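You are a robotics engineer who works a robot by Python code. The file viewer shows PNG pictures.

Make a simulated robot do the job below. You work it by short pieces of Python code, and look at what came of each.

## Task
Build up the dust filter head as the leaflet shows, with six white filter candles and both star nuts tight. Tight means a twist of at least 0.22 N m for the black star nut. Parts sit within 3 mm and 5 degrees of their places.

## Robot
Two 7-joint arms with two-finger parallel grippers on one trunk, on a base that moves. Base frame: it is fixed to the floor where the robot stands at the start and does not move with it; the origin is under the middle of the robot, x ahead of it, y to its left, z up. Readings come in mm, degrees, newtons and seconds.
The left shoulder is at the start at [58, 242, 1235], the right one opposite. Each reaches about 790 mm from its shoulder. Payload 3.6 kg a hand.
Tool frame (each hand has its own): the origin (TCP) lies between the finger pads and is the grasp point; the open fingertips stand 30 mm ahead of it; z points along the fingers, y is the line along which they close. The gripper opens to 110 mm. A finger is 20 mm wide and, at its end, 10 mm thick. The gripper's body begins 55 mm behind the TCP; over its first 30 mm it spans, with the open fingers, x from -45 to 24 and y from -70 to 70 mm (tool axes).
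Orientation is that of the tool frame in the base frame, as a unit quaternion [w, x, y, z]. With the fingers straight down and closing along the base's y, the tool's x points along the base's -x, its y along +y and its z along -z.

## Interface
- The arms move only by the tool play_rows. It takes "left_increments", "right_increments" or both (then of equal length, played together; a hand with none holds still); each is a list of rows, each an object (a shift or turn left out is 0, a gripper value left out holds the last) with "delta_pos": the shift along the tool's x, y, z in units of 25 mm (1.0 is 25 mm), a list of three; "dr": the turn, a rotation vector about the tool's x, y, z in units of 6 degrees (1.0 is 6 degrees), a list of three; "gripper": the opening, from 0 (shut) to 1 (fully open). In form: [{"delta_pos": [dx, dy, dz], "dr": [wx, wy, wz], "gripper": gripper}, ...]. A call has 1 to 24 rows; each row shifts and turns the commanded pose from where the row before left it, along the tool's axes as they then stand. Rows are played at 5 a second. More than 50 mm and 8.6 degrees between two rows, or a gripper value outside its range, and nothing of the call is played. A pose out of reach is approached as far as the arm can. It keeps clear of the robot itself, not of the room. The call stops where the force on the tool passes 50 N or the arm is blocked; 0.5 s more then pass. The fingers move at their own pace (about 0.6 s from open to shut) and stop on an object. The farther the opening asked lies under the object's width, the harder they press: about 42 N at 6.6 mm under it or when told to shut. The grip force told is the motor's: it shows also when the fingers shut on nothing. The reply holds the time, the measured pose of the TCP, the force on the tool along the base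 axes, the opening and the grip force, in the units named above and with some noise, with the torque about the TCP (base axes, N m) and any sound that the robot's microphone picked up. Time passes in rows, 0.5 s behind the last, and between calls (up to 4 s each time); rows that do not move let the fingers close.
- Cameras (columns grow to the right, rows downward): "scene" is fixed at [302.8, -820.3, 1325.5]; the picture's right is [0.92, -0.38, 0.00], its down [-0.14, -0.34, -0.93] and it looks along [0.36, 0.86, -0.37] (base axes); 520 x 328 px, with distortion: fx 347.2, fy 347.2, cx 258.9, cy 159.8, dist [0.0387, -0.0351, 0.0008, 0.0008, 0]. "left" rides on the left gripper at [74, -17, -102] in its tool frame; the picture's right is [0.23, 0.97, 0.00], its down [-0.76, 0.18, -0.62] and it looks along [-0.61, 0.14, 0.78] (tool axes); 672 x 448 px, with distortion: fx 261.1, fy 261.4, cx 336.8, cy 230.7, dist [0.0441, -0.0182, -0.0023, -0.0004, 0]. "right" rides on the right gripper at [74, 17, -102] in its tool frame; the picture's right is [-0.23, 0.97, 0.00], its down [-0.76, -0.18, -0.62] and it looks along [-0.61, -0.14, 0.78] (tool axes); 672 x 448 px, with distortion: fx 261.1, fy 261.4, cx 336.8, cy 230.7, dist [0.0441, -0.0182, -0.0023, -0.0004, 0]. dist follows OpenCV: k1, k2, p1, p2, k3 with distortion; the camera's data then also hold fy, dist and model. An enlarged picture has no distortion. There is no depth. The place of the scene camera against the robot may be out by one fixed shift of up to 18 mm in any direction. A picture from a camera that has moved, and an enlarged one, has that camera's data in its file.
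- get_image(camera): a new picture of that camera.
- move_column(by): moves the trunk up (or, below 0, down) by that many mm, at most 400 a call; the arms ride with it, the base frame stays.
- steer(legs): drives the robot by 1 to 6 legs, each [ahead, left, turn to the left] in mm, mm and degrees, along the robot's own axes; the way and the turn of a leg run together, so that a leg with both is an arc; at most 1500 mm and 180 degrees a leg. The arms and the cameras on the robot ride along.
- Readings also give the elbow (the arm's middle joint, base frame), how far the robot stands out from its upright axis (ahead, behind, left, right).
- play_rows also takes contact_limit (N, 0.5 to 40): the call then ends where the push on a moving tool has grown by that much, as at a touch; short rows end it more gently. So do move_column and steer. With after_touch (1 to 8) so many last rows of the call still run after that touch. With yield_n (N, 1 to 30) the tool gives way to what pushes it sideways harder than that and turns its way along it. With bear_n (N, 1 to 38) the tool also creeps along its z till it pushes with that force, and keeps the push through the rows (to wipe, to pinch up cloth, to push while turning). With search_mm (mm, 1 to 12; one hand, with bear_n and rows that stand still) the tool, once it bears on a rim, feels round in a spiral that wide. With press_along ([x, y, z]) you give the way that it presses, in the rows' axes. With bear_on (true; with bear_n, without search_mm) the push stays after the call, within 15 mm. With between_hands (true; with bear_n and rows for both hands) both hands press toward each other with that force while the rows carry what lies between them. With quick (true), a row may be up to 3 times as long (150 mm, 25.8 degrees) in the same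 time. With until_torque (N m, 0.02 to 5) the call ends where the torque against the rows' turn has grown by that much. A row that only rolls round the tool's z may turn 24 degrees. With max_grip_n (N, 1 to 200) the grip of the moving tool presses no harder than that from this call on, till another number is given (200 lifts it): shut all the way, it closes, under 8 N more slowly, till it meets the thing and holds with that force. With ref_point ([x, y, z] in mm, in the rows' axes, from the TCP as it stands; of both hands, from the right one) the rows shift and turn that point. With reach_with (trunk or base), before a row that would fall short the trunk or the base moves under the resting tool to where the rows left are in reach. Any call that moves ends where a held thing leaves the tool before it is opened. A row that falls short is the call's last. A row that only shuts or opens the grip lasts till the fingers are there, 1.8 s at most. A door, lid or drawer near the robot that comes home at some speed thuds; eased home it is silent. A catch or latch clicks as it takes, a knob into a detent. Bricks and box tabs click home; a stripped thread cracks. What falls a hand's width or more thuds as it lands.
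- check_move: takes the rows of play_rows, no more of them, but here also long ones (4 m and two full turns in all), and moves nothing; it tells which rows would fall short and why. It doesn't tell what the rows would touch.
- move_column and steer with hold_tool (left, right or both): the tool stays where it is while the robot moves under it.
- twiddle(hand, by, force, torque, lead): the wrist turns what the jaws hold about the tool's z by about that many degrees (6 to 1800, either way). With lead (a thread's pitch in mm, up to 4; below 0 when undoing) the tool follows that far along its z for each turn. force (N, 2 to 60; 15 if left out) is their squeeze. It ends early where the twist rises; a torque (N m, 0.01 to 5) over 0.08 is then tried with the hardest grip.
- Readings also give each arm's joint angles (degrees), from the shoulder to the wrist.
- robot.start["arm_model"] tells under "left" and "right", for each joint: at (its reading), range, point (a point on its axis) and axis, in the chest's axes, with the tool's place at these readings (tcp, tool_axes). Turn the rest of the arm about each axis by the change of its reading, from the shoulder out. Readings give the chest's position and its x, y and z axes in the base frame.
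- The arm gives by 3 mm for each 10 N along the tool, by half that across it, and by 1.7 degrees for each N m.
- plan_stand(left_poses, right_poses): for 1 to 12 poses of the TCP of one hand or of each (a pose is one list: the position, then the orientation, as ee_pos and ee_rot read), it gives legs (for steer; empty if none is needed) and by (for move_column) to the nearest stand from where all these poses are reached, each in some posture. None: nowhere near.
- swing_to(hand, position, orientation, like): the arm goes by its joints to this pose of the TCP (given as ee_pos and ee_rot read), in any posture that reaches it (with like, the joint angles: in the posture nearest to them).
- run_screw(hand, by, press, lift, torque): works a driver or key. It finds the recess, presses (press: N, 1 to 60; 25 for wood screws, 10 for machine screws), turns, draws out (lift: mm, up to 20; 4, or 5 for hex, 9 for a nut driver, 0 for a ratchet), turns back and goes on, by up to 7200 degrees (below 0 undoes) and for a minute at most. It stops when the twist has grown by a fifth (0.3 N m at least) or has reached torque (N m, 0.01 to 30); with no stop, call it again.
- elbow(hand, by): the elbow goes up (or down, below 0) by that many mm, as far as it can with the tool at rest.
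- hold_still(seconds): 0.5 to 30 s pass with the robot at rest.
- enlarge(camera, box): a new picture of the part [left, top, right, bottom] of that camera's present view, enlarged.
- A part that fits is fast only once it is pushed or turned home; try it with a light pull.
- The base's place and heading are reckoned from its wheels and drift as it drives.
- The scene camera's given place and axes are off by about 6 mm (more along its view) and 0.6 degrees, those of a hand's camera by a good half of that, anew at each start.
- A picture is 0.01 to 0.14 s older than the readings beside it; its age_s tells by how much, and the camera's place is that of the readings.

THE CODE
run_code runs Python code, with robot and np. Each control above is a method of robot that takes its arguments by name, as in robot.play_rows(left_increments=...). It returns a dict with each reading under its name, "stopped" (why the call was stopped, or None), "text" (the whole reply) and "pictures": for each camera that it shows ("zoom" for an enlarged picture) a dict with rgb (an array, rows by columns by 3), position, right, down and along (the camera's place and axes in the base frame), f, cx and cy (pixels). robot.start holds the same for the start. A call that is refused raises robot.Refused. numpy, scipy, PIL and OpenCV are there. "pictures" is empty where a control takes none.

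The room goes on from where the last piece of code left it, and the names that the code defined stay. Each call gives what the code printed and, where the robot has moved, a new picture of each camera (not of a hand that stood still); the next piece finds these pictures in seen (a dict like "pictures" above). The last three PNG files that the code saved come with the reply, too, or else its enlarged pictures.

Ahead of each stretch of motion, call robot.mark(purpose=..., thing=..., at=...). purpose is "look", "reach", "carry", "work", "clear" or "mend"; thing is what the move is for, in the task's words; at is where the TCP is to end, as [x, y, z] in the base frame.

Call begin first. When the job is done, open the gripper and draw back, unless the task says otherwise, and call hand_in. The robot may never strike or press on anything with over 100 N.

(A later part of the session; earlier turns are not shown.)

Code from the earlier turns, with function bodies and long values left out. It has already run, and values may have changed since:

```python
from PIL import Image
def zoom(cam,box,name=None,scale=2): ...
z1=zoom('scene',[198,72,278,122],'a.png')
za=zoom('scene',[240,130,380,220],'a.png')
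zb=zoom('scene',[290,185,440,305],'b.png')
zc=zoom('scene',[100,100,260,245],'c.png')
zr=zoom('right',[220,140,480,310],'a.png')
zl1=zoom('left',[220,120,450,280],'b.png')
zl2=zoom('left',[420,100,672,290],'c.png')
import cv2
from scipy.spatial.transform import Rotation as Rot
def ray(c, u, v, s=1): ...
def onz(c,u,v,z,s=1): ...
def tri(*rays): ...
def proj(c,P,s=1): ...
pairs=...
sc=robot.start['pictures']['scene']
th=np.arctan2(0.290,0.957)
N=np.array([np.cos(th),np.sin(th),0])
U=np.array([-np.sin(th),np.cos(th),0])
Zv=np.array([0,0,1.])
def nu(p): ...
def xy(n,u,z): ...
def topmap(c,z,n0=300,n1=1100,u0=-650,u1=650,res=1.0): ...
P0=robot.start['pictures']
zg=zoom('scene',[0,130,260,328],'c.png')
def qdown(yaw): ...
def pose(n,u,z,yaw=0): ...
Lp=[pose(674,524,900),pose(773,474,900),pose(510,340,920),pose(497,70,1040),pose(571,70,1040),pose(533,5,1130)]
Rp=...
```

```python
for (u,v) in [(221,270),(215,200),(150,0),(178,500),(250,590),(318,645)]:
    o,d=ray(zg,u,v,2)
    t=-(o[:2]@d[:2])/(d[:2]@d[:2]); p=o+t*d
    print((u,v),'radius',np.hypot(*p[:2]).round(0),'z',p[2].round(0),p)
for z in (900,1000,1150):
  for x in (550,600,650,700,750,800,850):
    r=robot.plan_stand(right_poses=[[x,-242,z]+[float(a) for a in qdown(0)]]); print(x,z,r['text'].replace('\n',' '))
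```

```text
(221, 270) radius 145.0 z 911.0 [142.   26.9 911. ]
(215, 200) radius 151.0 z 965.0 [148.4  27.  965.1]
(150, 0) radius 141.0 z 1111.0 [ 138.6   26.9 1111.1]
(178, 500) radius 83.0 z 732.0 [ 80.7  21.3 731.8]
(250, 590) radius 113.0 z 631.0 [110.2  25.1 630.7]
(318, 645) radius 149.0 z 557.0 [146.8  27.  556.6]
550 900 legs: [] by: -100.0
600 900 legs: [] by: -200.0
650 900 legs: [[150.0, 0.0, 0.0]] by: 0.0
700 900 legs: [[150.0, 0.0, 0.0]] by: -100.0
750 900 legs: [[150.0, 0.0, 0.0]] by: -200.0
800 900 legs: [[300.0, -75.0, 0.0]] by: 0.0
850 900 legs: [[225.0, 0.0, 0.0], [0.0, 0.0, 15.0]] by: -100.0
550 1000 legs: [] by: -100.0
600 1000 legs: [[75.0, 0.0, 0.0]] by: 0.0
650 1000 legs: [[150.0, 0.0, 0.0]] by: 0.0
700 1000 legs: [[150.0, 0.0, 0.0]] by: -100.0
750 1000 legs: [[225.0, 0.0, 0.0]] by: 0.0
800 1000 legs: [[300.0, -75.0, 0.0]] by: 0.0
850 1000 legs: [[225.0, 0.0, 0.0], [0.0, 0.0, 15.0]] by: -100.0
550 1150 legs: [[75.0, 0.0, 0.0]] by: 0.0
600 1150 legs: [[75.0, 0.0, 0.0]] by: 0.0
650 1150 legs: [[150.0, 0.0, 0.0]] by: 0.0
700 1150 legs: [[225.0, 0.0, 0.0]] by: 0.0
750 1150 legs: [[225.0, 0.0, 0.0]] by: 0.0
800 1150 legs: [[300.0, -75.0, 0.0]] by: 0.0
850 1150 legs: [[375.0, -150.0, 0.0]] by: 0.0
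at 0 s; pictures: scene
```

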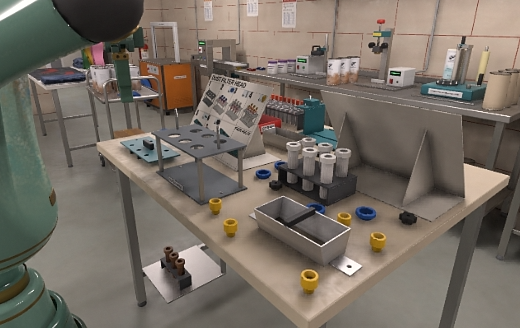

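```python
def q2R(q): return Rot.from_quat([q[1],q[2],q[3],q[0]])
def R2q(R):
    x,y,z,w=R.as_quat(); return [float(w),float(x),float(y),float(z)]
RD=Rot.from_matrix([[-1,0,0],[0,1,0],[0,0,-1]])
def Rdown(yaw): return Rot.from_euler('z',yaw,degrees=True)*RD
def row(p0,R0,p1,R1,g=None):
    d={'delta_pos':[float(a) for a in R0.inv().apply(np.array(p1)-np.array(p0))/25],'dr':[float(a) for a in np.degrees((R0.inv()*R1).as_rotvec())/6]}
    if g is not None: d['gripper']=float(g)
    return d
S=robot.start
p0=np.array(S['right_ee_pos']);R0=q2R(S['right_ee_rot'])
for z in (900,1150):
  for x in (560,600,630,660):
    r=robot.check_move(right_increments=[row(p0,R0,[x,-242,z],Rdown(0))]); print(x,z,r['text'].replace('\n',' '))
print(r.keys())
print('shelf',tri(ray(zg,584,571,2),ray(P0['left'],407,88)))
print('leg',onz(zg,497,578,0,2),nu(onz(zg,497,578,0,2)))
```

```text
560 900 every row is in reach
600 900 every row is in reach
630 900 right hand would fall short: row 1 (row 1: joint 7 at its end (1 is at the shoulder); short by 40.0 mm and 0.0 degrees; another posture of the arm reaches the last pose; with reach_with the robot looks for a place from which the rows are in reach)
660 900 right hand would fall short: row 1 (row 1: joint 7 at its end (1 is at the shoulder); short by 78.0 mm and 0.0 degrees; the last pose is in reach with the trunk moved by -150.0 mm; with reach_with the robot looks for a place from which the rows are in reach)
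560 1150 right hand would fall short: row 1 (row 1: joint 7 at its end (1 is at the shoulder); short by 12.0 mm and 1.0 degrees; another posture of the arm reaches the last pose; with reach_with the robot looks for a place from which the rows are in reach)
600 1150 right hand would fall short: row 1 (row 1: joint 7 at its end (1 is at the shoulder); short by 59.0 mm and 0.0 degrees; another posture of the arm reaches the last pose; with reach_with the robot looks for a place from which the rows are in reach)
630 1150 right hand would fall short: row 1 (row 1: joint 7 at its end (1 is at the shoulder); short by 84.0 mm and 1.0 degrees; another posture of the arm reaches the last pose; with reach_with the robot looks for a place from which the rows are in reach)
660 1150 right hand would fall short: row 1 (row 1: joint 7 at its end (1 is at the shoulder); short by 118.0 mm and 0.0 degrees; no clear posture reaches the last pose from here; it does with the base 100.0 mm ahead and 0.0 to the left; it does with the tool turned by [0.0, -15.0, 0.0] degrees about the base axes; with reach_with the robot looks for a place from which the rows are in reach)
dict_keys(['stopped', 'text', 'right hand would fall short', 'pictures'])
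shelf (array([393. , 406.7, 211.8]), [3.3, 3.3])
leg [281.3 675.4   0. ] [465.  564.8   0. ]
at 0 s; pictures: scene
```

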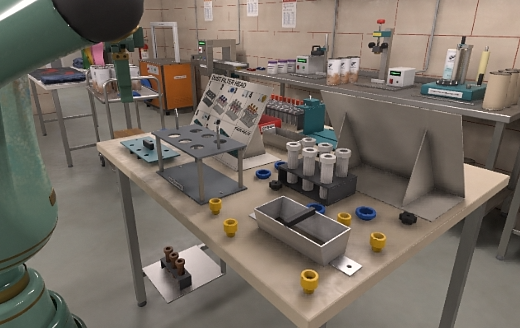

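```python
AM=robot.start['arm_model']
def rodr(a,t):
    K=np.array([[0,-a[2],a[1]],[a[2],0,-a[0]],[-a[1],a[0],0]]); return np.eye(3)+np.sin(t)*K+(1-np.cos(t))*K@K
MOD={h:dict(at=np.array(AM[h]['at']),rng=np.array(AM[h]['range']),pt=np.array(AM[h]['point']),ax=np.array([np.array(a)/np.linalg.norm(a) for a in AM[h]['axis']]),tcp=np.array(AM[h]['tcp']),Rt=Rot.from_matrix(np.array(AM[h]['tool_axes']).T).as_matrix()) for h in ('left','right')}
def fk(h,q,jac=False):
    m=MOD[h]; R=np.eye(3); t=np.zeros(3); pts=[];axs=[]
    for i in range(7):
        pts.append(R@m['pt'][i]+t); axs.append(R@m['ax'][i])
        Ri=rodr(m['ax'][i],np.radians(q[i]-m['at'][i]))
        t=R@(m['pt'][i]-Ri@m['pt'][i])+t; R=R@Ri
    p=R@m['tcp']+t; Rt=R@m['Rt']
    if jac:
        J=np.array([np.r_[np.cross(a,p-o),a] for o,a in zip(pts,axs)]).T
        return p,Rt,pts,J
    return p,Rt,pts
def ik(h,p,R,q0,iters=80,center=0.05):
    m=MOD[h]; q=np.array(q0,float); lo,hi=m['rng'].T; mid=(lo+hi)/2; half=(hi-lo)/2
    for k in range(iters):
        pp,RR,pts,J=fk(h,q,True)
        e=np.r_[p-pp,200*Rot.from_matrix(R@RR.T).as_rotvec()]
        J=J.copy();J[3:]*=200
        Jp=J.T@np.linalg.inv(J@J.T+100*np.eye(6))
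        x=(q-mid)/half
        g=-np.sign(x)*np.abs(x)**7*center*(k<iters-15)*4
        dq=Jp@e+(np.eye(7)-Jp@J)@g
        dq*=min(1,0.3/max(1e-9,np.abs(dq).max()))
        q=np.clip(q+np.degrees(dq),lo,hi)
    pp,RR,pts=fk(h,q)
    err=np.linalg.norm(np.r_[p-pp,200*Rot.from_matrix(R@RR.T).as_rotvec()])
    return q,err,np.minimum(q-lo,hi-q),pts
Cp=np.array(S['chest position']);CR=np.array(S['chest axes']).T
print(CR@fk('right',S['right_joint angles'])[0]+Cp)
for x in (660,680,700,720,760):
    r=robot.check_move(right_increments=[row(p0,R0,[x,-242,900],Rdown(60))]); print(x,r['text'].replace('\n',' '))
for tgt in [(600,-242,900),(600,-242,1100),(500,-500,900),(300,-500,900),(300,70,1180),(380,70,1180),(300,-60,1040),(550,-80,900)]:
    out=[]
    for yaw in range(-90,271,30):
        q,err,mg,pts=ik('right',CR.T@(np.array(tgt)-Cp),CR.T@Rdown(yaw).as_matrix(),S['right_joint angles'])
        out.append(f"{yaw}:{'X' if err>2 else int(mg.min())}/j{mg.argmin()+1}")
    print(tgt,' '.join(out))
for u,v in [(70,35),(162,27)]: print(nu(onz(P0['left'],u,v,0)))
```

```text
[ 329.8 -111.  1219.9]
660 right hand would fall short: row 1 (row 1: joint 7 at its end (1 is at the shoulder); short by 266.0 mm and 33.0 degrees; the last pose is in reach with the trunk moved by -150.0 mm; with reach_with the robot looks for a place from which the rows are in reach)
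680 right hand would fall short: row 1 (row 1: joint 7 at its end (1 is at the shoulder); short by 280.0 mm and 34.0 degrees; the last pose is in reach with the trunk moved by -200.0 mm; with reach_with the robot looks for a place from which the rows are in reach)
700 right hand would fall short: row 1 (row 1: joint 7 at its end (1 is at the shoulder); short by 296.0 mm and 36.0 degrees; the last pose is in reach with the trunk moved by -250.0 mm; with reach_with the robot looks for a place from which the rows are in reach)
720 right hand would fall short: row 1 (row 1: joint 7 at its end (1 is at the shoulder); short by 313.0 mm and 36.0 degrees; the last pose is in reach with the trunk moved by -200.0 mm; with reach_with the robot looks for a place from which the rows are in reach)
760 right hand would fall short: row 1 (row 1: joint 7 at its end (1 is at the shoulder); short by 344.0 mm and 37.0 degrees; the last pose is in reach with the trunk moved by -300.0 mm; with reach_with the robot looks for a place from which the rows are in reach)
(600, -242, 900) -90:45/j3 -60:44/j3 -30:27/j7 0:X/j7 30:X/j7 60:X/j7 90:X/j7 120:X/j7 150:X/j7 180:46/j3 210:46/j3 240:46/j3 270:45/j3
(600, -242, 1100) -90:42/j3 -60:41/j3 -30:20/j7 0:X/j7 30:X/j7 60:X/j7 90:X/j7 120:X/j7 150:X/j7 180:43/j3 210:43/j3 240:42/j3 270:42/j3
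(500, -500, 900) -90:50/j3 -60:35/j7 -30:6/j7 0:X/j7 30:X/j7 60:X/j7 90:X/j7 120:X/j7 150:X/j7 180:49/j5 210:49/j5 240:50/j5 270:50/j3
(300, -500, 900) -90:31/j4 -60:31/j4 -30:22/j7 0:X/j7 30:X/j7 60:X/j7 90:X/j7 120:X/j7 150:X/j7 180:31/j4 210:31/j4 240:31/j4 270:31/j4
(300, 70, 1180) -90:23/j2 -60:23/j2 -30:23/j2 0:23/j2 30:23/j2 60:2/j7 90:X/j7 120:X/j7 150:X/j7 180:23/j2 210:23/j2 240:23/j2 270:23/j2
(380, 70, 1180) -90:23/j2 -60:23/j2 -30:23/j2 0:23/j2 30:16/j7 60:X/j7 90:X/j7 120:X/j7 150:X/j7 180:23/j2 210:23/j2 240:23/j2 270:23/j2
(300, -60, 1040) -90:12/j4 -60:12/j4 -30:12/j4 0:12/j4 30:12/j4 60:12/j4 90:X/j7 120:X/j7 150:X/j7 180:12/j4 210:12/j4 240:12/j4 270:12/j4
(550, -80, 900) -90:35/j2 -60:35/j2 -30:35/j2 0:22/j7 30:X/j7 60:X/j7 90:X/j7 120:X/j7 150:X/j7 180:35/j2 210:35/j2 240:35/j2 270:35/j2
[  262.4 -1074.7     0. ]
[ 261.  -686.6    0. ]
at 0 s; pictures: scene
```

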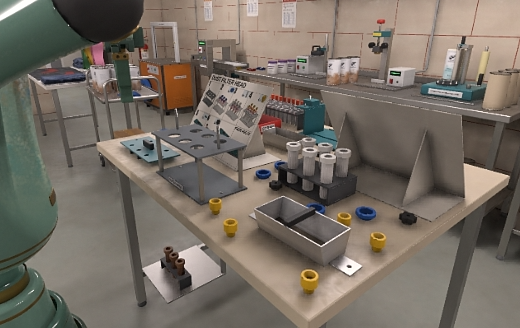

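```python
LOG=[]
def upd(r,show=True):
    global S
    S=dict(S); S.update({k:v for k,v in r.items() if k not in('pictures',)})
    LOG.append({k:v for k,v in r.items() if k!='pictures'})
    if show: print(r['text'])
    return r
robot.mark(purpose='reach',thing='blue rings on the table',at=[475,225,1256])
r=upd(robot.steer(legs=[[196,-6,16.6]]))
P1=r['pictures']; print(P1.keys())
```

```text
clock: 2.8
left_ee_pos: [474.7, 221.9, 1255.3]
left_ee_rot: [-0.001, -0.143, 0.99, 0.0]
left_contact_force: [-0.7, 1.0, 0.2]
left_moment: [0.01, 0.03, 0.0]
left_grip_width: 110.0
left_gripper_force: 0.0
left_joint angles: [124.4, 33.5, -79.1, 116.1, -101.7, 127.4, -136.7]
left_elbow: [367.3, 484.1, 1369.5]
right_ee_pos: [539.2, 9.0, 1219.4]
right_ee_rot: [-0.001, -0.144, 0.99, 0.0]
right_contact_force: [0.2, 0.3, 0.4]
right_moment: [0.0, 0.01, -0.02]
right_grip_width: 109.8
right_gripper_force: 0.1
right_joint angles: [119.3, 34.1, -79.4, 120.5, -104.0, 123.8, -132.4]
right_elbow: [595.8, -268.9, 1347.1]
trunk travel left (down, up): [-350.0, 413.0]
robot x, y, heading: [191.0, 23.0, 16.6]
stands out: [394.0, 328.0, 455.0, 458.0]
chest position: [227.1, 32.1, 1236.9]
chest axes: [[0.9536, 0.2816, -0.1068], [-0.2832, 0.9591, 0.0], [0.1024, 0.0303, 0.9943]]
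dict_keys([])
at 3 s; pictures: scene, right, left
```

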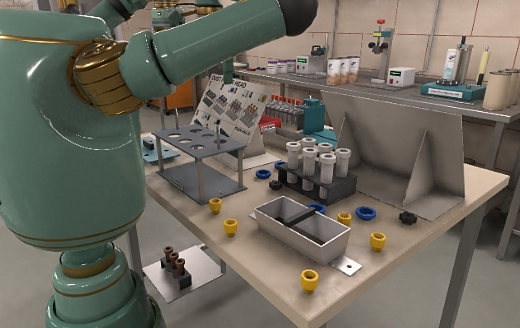

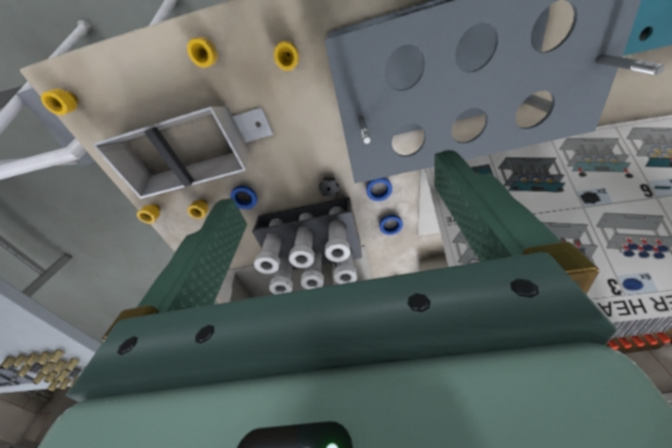

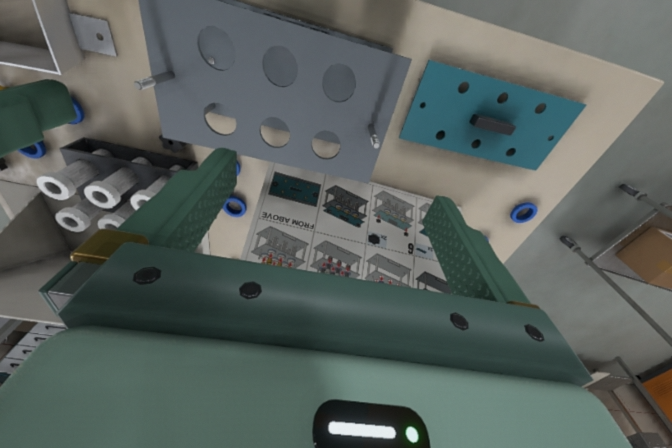

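```python
P1=dict(seen)
def zoom(cam,box,name=None,scale=2,flip=False):
    r=robot.enlarge(camera=cam,box=[int(round(b)) for b in box])
    z=r['pictures']['zoom']
    if name:
        im=Image.fromarray(z['rgb']); im=im.resize((int(im.width*scale),int(im.height*scale)),Image.LANCZOS)
        if flip: im=im.rotate(180)
        im.save(name)
    return z
t1=zoom('right',[490,110,672,235],'a.png',flip=True)
t2=zoom('left',[255,160,405,260],'b.png',flip=True)
zr2=zoom('right',[220,150,450,305],'c.png')
```

```text
at 3 s; pictures: a.png, b.png, c.png
```

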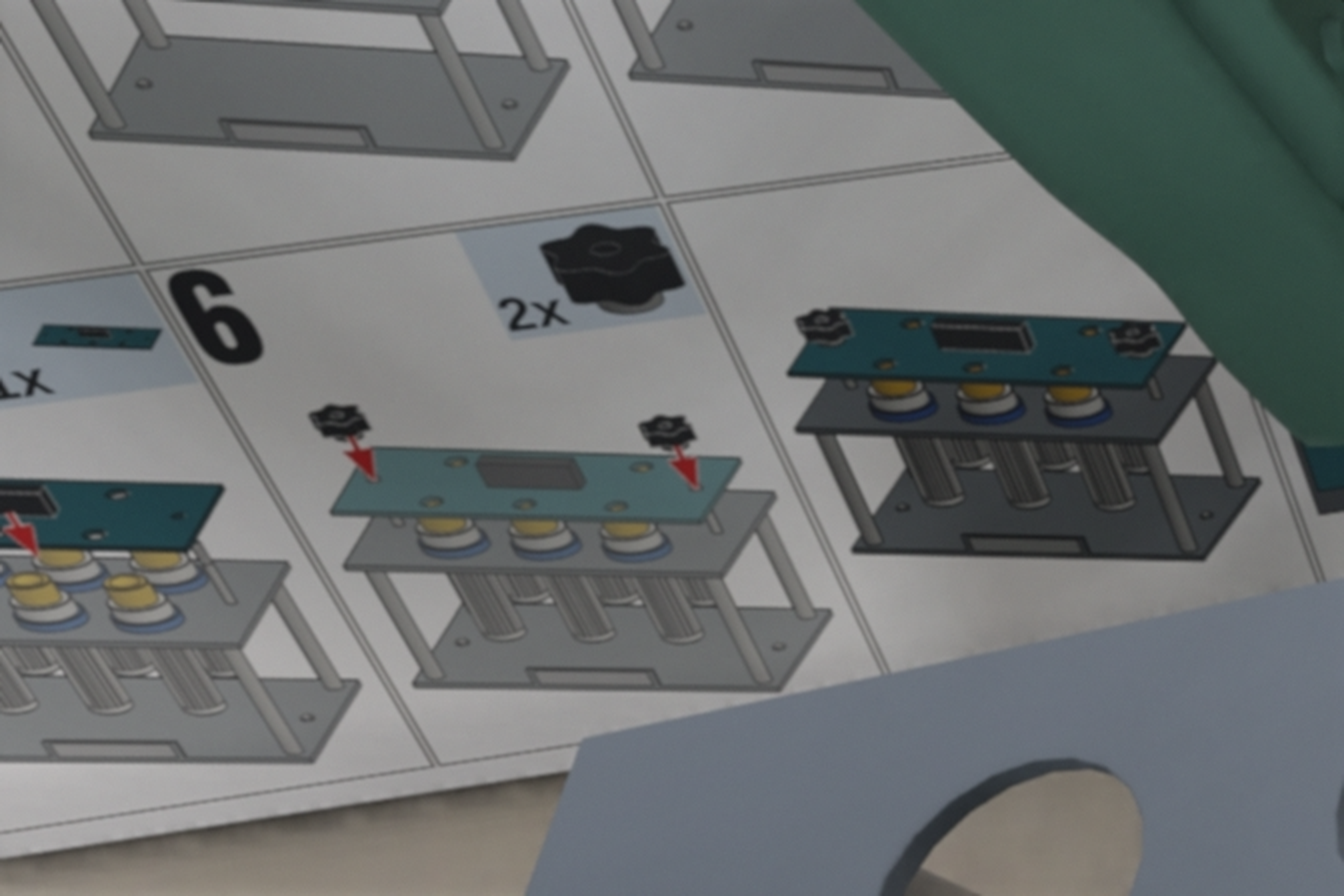

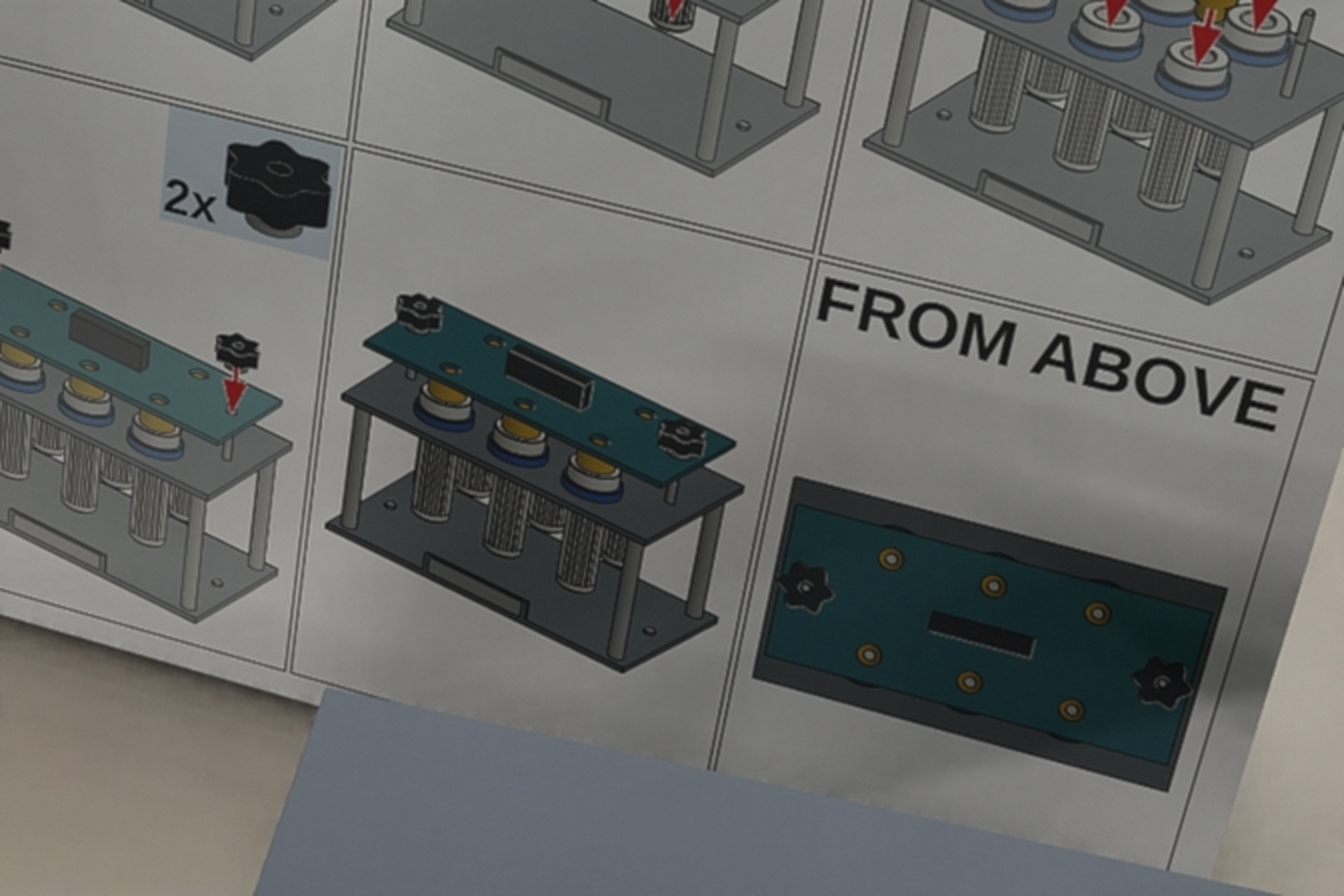

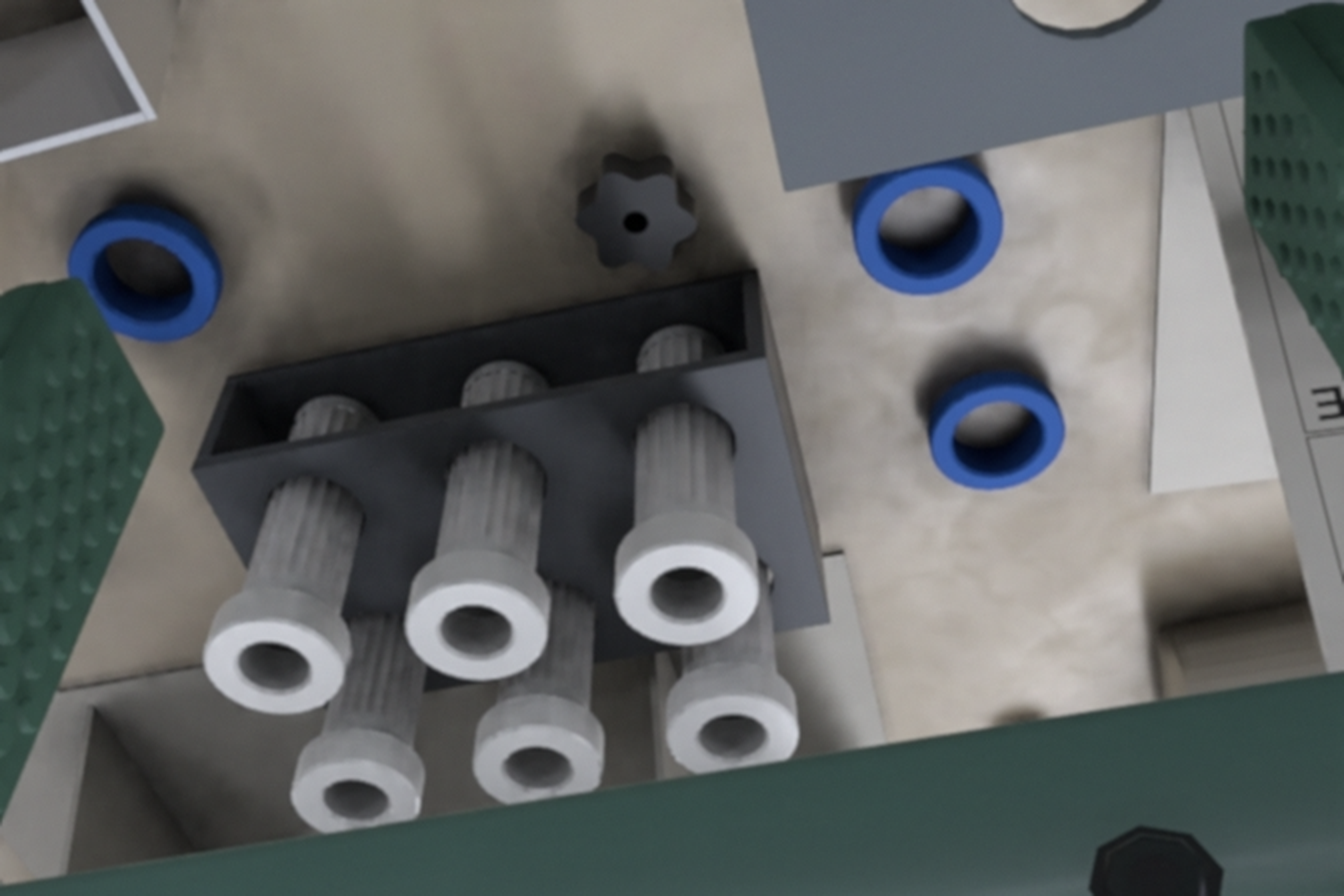

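```python
zr3=zoom('right',[20,20,320,235],'a.png')
zr4=zoom('right',[320,0,672,200],'b.png')
zl3=zoom('left',[390,40,672,260],'c.png')
```

```text
at 3 s; pictures: a.png, b.png, c.png
```

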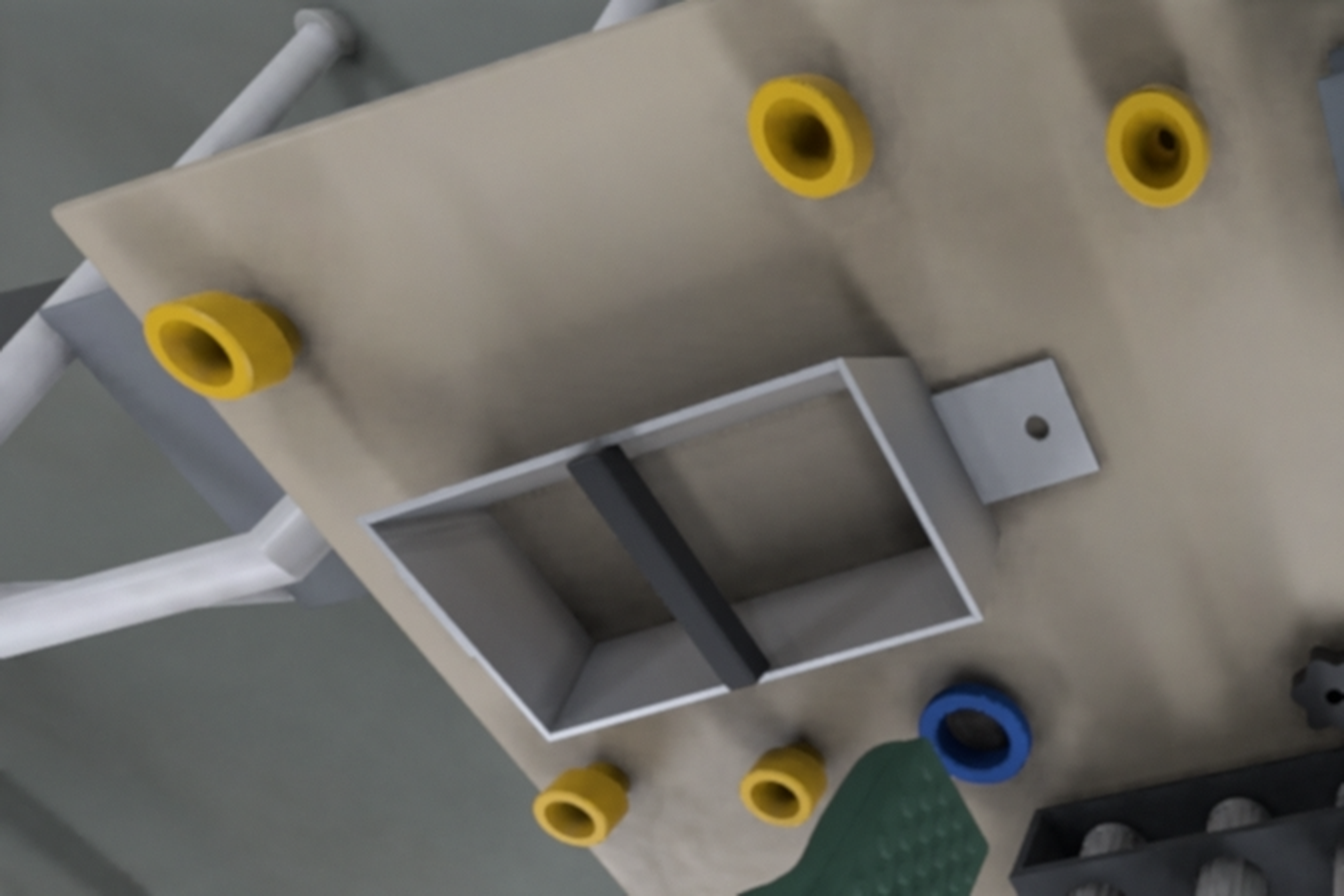

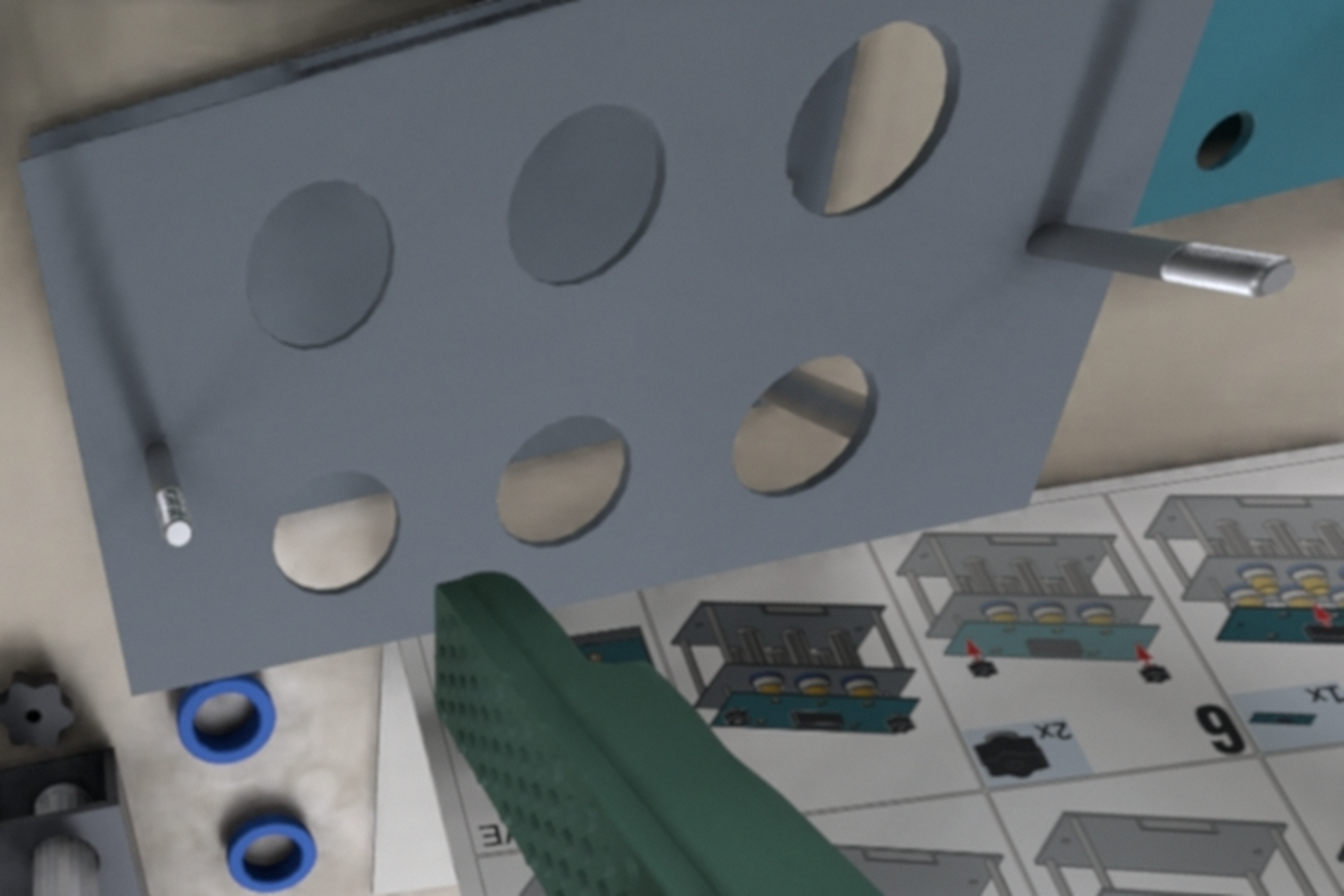

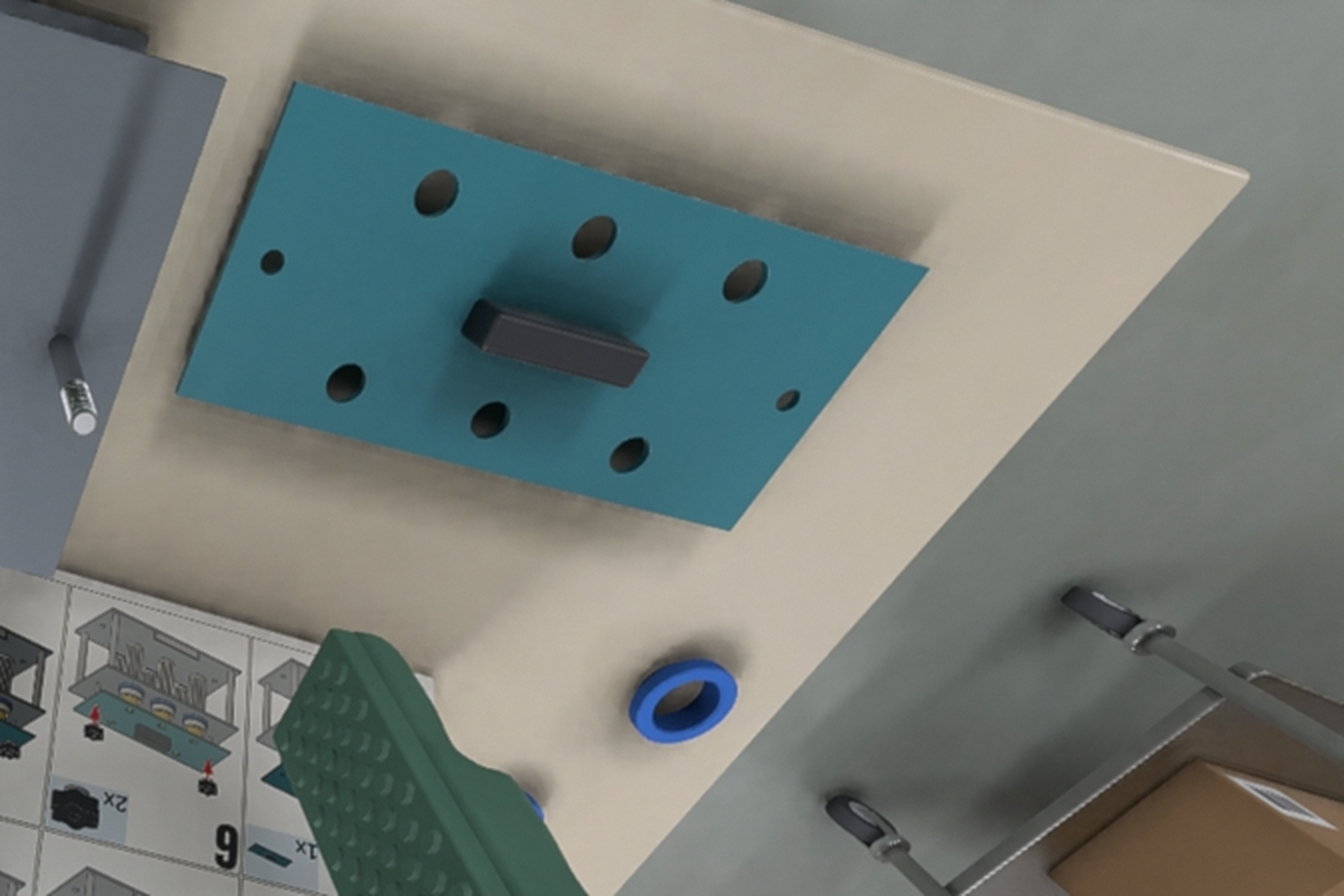

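```python
np.set_printoptions(precision=2,suppress=True,linewidth=170)
for h in ('left','right'):
    for i in range(3):
        r=robot.get_image(camera=h); c=r['pictures'][h]
        print(h,c['position'],np.round(c['along']*1000,1),list(r.keys()) if i==0 else '')
    R=q2R(S[h+'_ee_rot']); print(R.inv().apply(c['position']-np.array(S[h+'_ee_pos'])))
def onplane(c,u,v,nrm,d0,s=1):
    o,d=ray(c,u,v,s); return o+d*(d0-o@nrm)/(d@nrm)
print('leaflet top right',nu(onplane(z1,986,207,U,-22,2)), 'bottom',nu(onz(zc,778,320,872,2)))
zl4=zoom('left',[130,0,420,200],'a.png')
zs1=zoom('scene',[60,0,260,230],'b.png')
zl5=zoom('left',[0,100,260,290],'c.png')
```

```text
left [ 410.2  185.3 1355.7] [ 541.7  307.4 -782.4] ['stopped', 'text', 'taken', 'pictures']
left [ 410.2  185.3 1355.7] [ 541.7  307.4 -782.4] 
left [ 410.2  185.3 1355.7] [ 541.7  307.4 -782.4] 
[  72.42  -16.82 -100.26]
right [ 464.5    3.8 1320.4] [ 621.    35.9 -782.9] ['stopped', 'text', 'taken', 'pictures']
right [ 464.5    3.8 1320.4] [ 621.    35.9 -782.9] 
right [ 464.5    3.8 1320.4] [ 621.    35.9 -782.9] 
[  73.29   16.33 -100.85]
leaflet top right [ 812.51  -22.   1128.88] bottom [664.63 -13.31 872.  ]
at 3 s; pictures: a.png, b.png, c.png
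```

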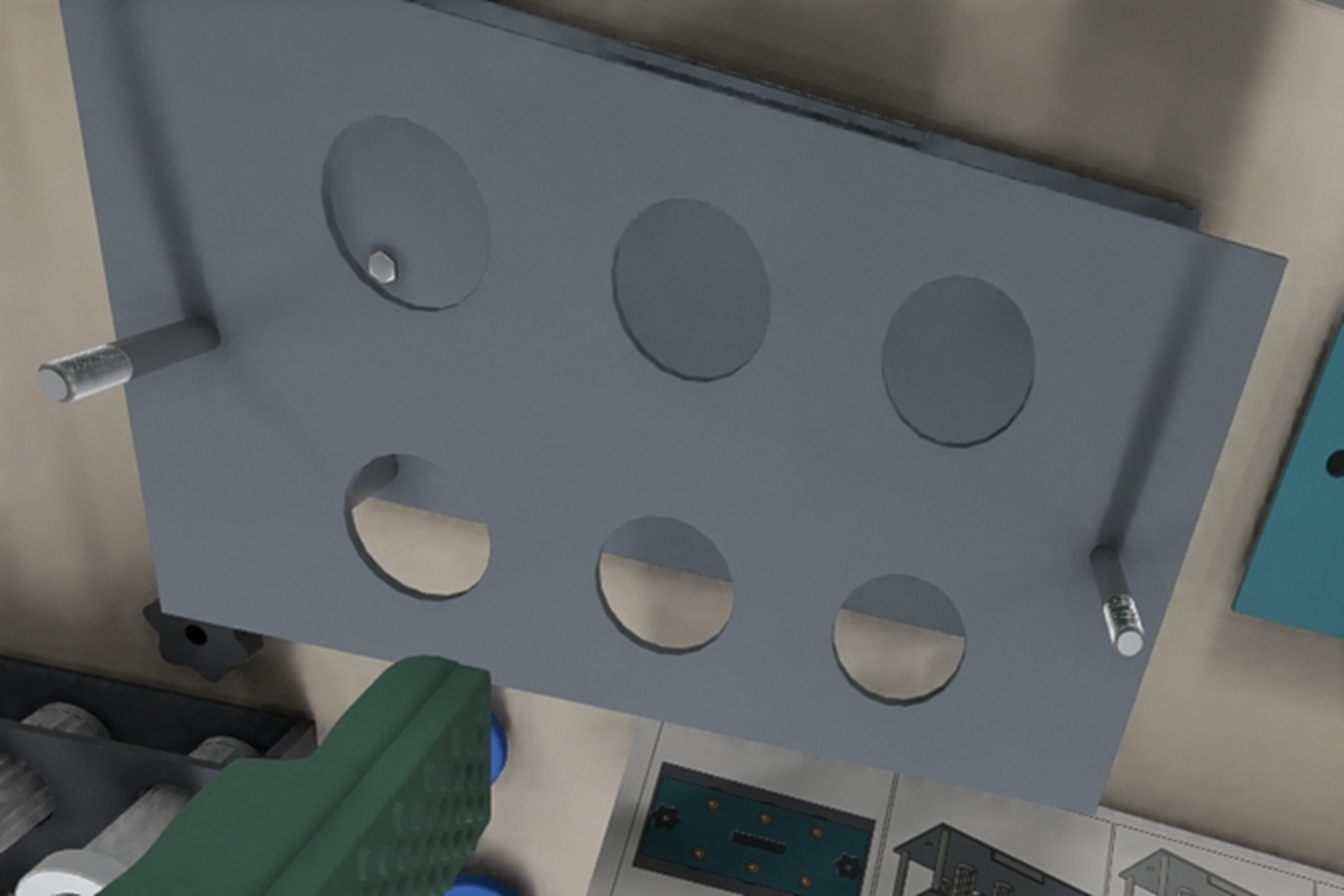

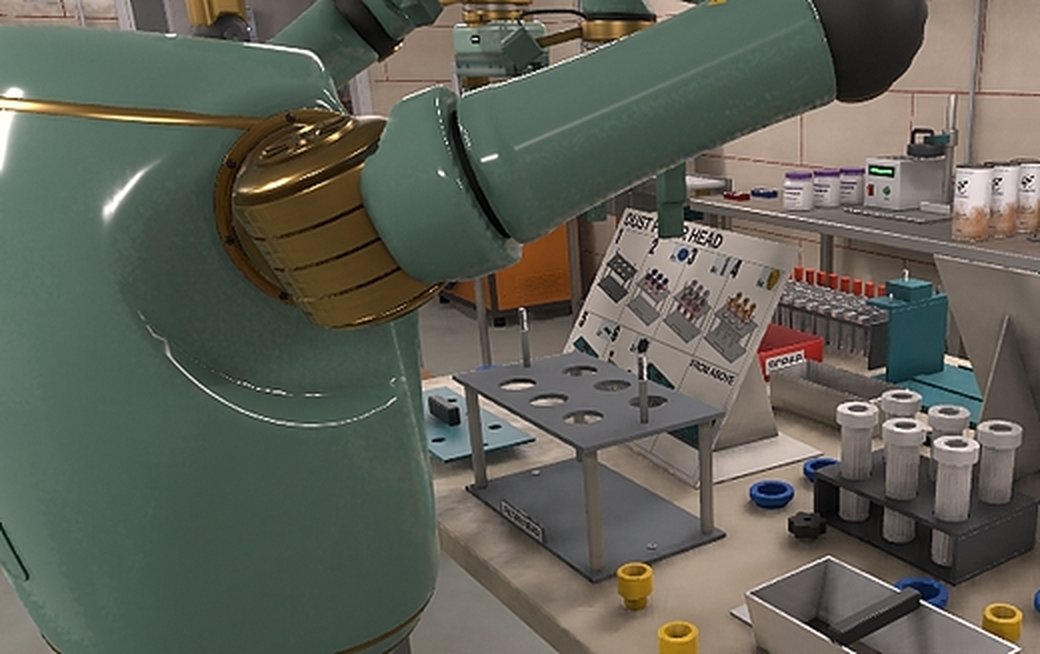

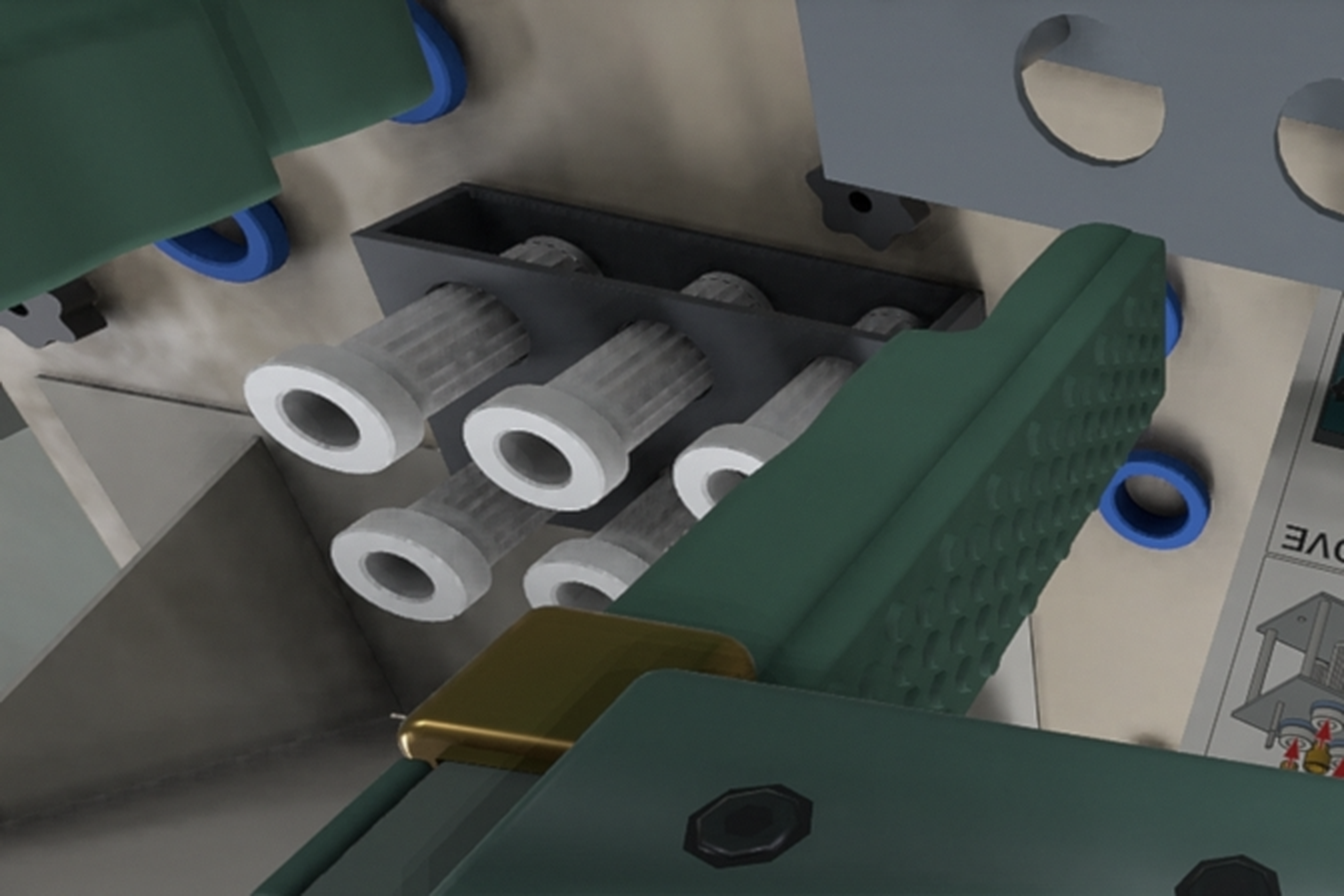

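```python
np.set_printoptions(precision=1,suppress=True,linewidth=170)
def T2(name,*obs):
    p,e=tri(*[ray(c,u,v,2) for c,u,v in obs]); print(name,nu(p),e); return p
T2('stud R top',(zl4,52,384),(zr4,178,533))
T2('stud L top',(zl4,1129,643),(zr4,1275,276))
T2('corner BR',(zl4,162,612),(zr4,132,696))
T2('corner BL',(zl4,1096,812),(zr4,1027,508))
T2('FR',(zl4,406,212),(zr4,320,264))
T2('FM',(zl4,691,289),(zr4,586,194))
T2('FL',(zl4,958,361),(zr4,873,118))
T2('BR',(zl4,418,527),(zr4,336,533))
T2('BM',(zl4,665,585),(zr4,564,481))
T2('BL',(zl4,899,640),(zr4,805,425))
T2('nut1',(zl5,861,201),(zr2,635,222))
T2('c FR',(zl5,321,417),(zr2,274,666))
T2('c FM',(zl5,535,458),(zr2,476,629))
T2('c BR',(zl5,397,573),(zr2,357,798))
T2('r2',(zl5,1156,504),(zr2,996,435))
T2('rack top FR',(zl5,353,235),(zr2,192,466))
T2('rack bot FR',(zl5,462,184),(zr2,228,377))
T2('rack bot FL',(zl5,982,291),(zr2,757,271))
T2('nut2',(zl5,18,311),(zb,756,166))
T2('plate hole',(zl3,345,382),(zr4,1225,141))
print('rack BL top',nu(onz(zr2,829,623,920,2)),'FL top',nu(onz(zr2,766,356,920,2)))
print('leaflet base corner',nu(onz(zr2,1152,492,872,2)),nu(onz(zr2,1166,113,872,2)))
for u,v in [(607,896),(645,715)]: print('board edge L', [nu(onplane(zl4,u,v,U,uu,2)) for uu in (-30,-20,-10)])
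for u,v in [(1331,670),(1190,108)]: print('board edge R', [nu(onplane(zr2,u,v,U,uu,2)) for uu in (-30,-20,-10)])
print('hopper top',[nu(onz(zr3,u,v,935,2)) for u,v in [(362,519),(842,358),(983,620),(551,740)]])
T2('hopper corner',(zr3,551,740),(zb,445,237))
T2('hopper corner',(zr3,362,519),(zb,282,340))
T2('hopper handle',(zr3,740,688),(zb,250,130))
print('r5',nu(onz(zl3,684,703,885,2)))
```

```text
stud R top [ 543.  -123.9 1056.8] [0.3, 0.3]
stud L top [ 543.9  126.9 1058.7] [1.2, 1.2]
corner BR [ 625.9 -148.7  985.8] [0.2, 0.2]
corner BL [626.4 150.6 987.5] [0.7, 0.7]
FR [502.8 -69.8 986.9] [0.6, 0.6]
FM [503.2   2.4 988.2] [0.9, 0.9]
FL [503.5  74.1 989.4] [1.2, 1.2]
BR [581.9 -70.6 986.5] [0.3, 0.3]
BM [581.7   1.7 988.4] [0.7, 0.7]
BL [581.9  73.6 988.7] [1.3, 1.3]
nut1 [ 694.8 -208.2  857.2] [0.1, 0.1]
c FR [ 762.4 -344.3  972.3] [2.0, 2.0]
c FM [ 762.4 -275.1  972.9] [1.0, 1.0]
c BR [ 827.3 -339.7  976.6] [1.6, 1.6]
r2 [823.9 -96.2 849.3] [0.6, 0.6]
rack top FR [ 736.8 -384.4  889.2] [0.7, 0.7]
rack bot FR [ 738.1 -385.7  830.9] [0.7, 0.7]
rack bot FL [ 735.  -172.7  838.4] [0.2, 0.2]
nut2 [ 802.  -529.3  888.2] [0.5, 0.5]
plate hole [564.2 282.  861.2] [2.3, 2.3]
rack BL top [ 839.3 -170.4  920. ] FL top [ 717.7 -169.3  920. ]
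leaflet base corner [846.2 -42.7 872. ] [688.2 -31.3 872. ]
board edge L [array([770.6, -30. , 881.2]), array([733.9, -20. , 934.9]), array([697.2, -10. , 988.6])]
board edge L [array([711. , -30. , 812.8]), array([681.1, -20. , 874.2]), array([651.1, -10. , 935.7])]
board edge R [array([ 777.7,  -30. , 1032.5]), array([ 810.5,  -20. , 1004. ]), array([843.4, -10. , 975.5])]
board edge R [array([674.3, -30. , 897.9]), array([696.9, -20. , 856. ]), array([719.5, -10. , 814.2])]
hopper top [array([ 504.7, -511.3,  935. ]), array([ 496.2, -318.8,  935. ]), array([ 591.2, -314.9,  935. ]), array([ 599., -508.,  935.])]
hopper corner [ 598.9 -512.   927.8] [3.1, 3.1]
hopper corner [ 502.6 -515.9  926.8] [3.9, 3.9]
hopper handle [ 592.7 -417.6  935. ] [3.0, 3.0]
r5 [676.3 523.1 885. ]
at 3 s; pictures: none, as the robot has not moved
```

```python
fr1=zoom('right',[180,185,270,245],None); fr2=zoom('right',[415,140,505,200],None)
fl1=zoom('left',[180,140,270,200],None); fl2=zoom('left',[405,185,495,245],None)
def toolcam(h):
    sg=-1 if h=='left' else 1
    c=robot.start['pictures'][h]
    return c
def draw(c,pts,s=1,col=(255,0,0),im=None,r=2):
    if im is None: im=cv2.resize(c['rgb'],None,fx=s,fy=s,interpolation=cv2.INTER_CUBIC)
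    for u,v in proj(c,pts,s): cv2.circle(im,(int(round(u*16)),int(round(v*16))),r*16,col,1,cv2.LINE_AA,4)
    return im
ims=[]
for h,cs in (('right',(fr1,fr2)),('left',(fl1,fl2))):
    R=q2R(S[h+'_ee_rot']);p=np.array(S[h+'_ee_pos'])
    pts=[p+R.apply([x,y,z]) for x in(-10,10) for y in (-65,-55,55,65) for z in (30,20,0)]
    ims.append(np.hstack([draw(c,pts) for c in cs]))
Image.fromarray(np.vstack(ims)).save('a.png')
```

```text
at 3 s; pictures: a.png
```

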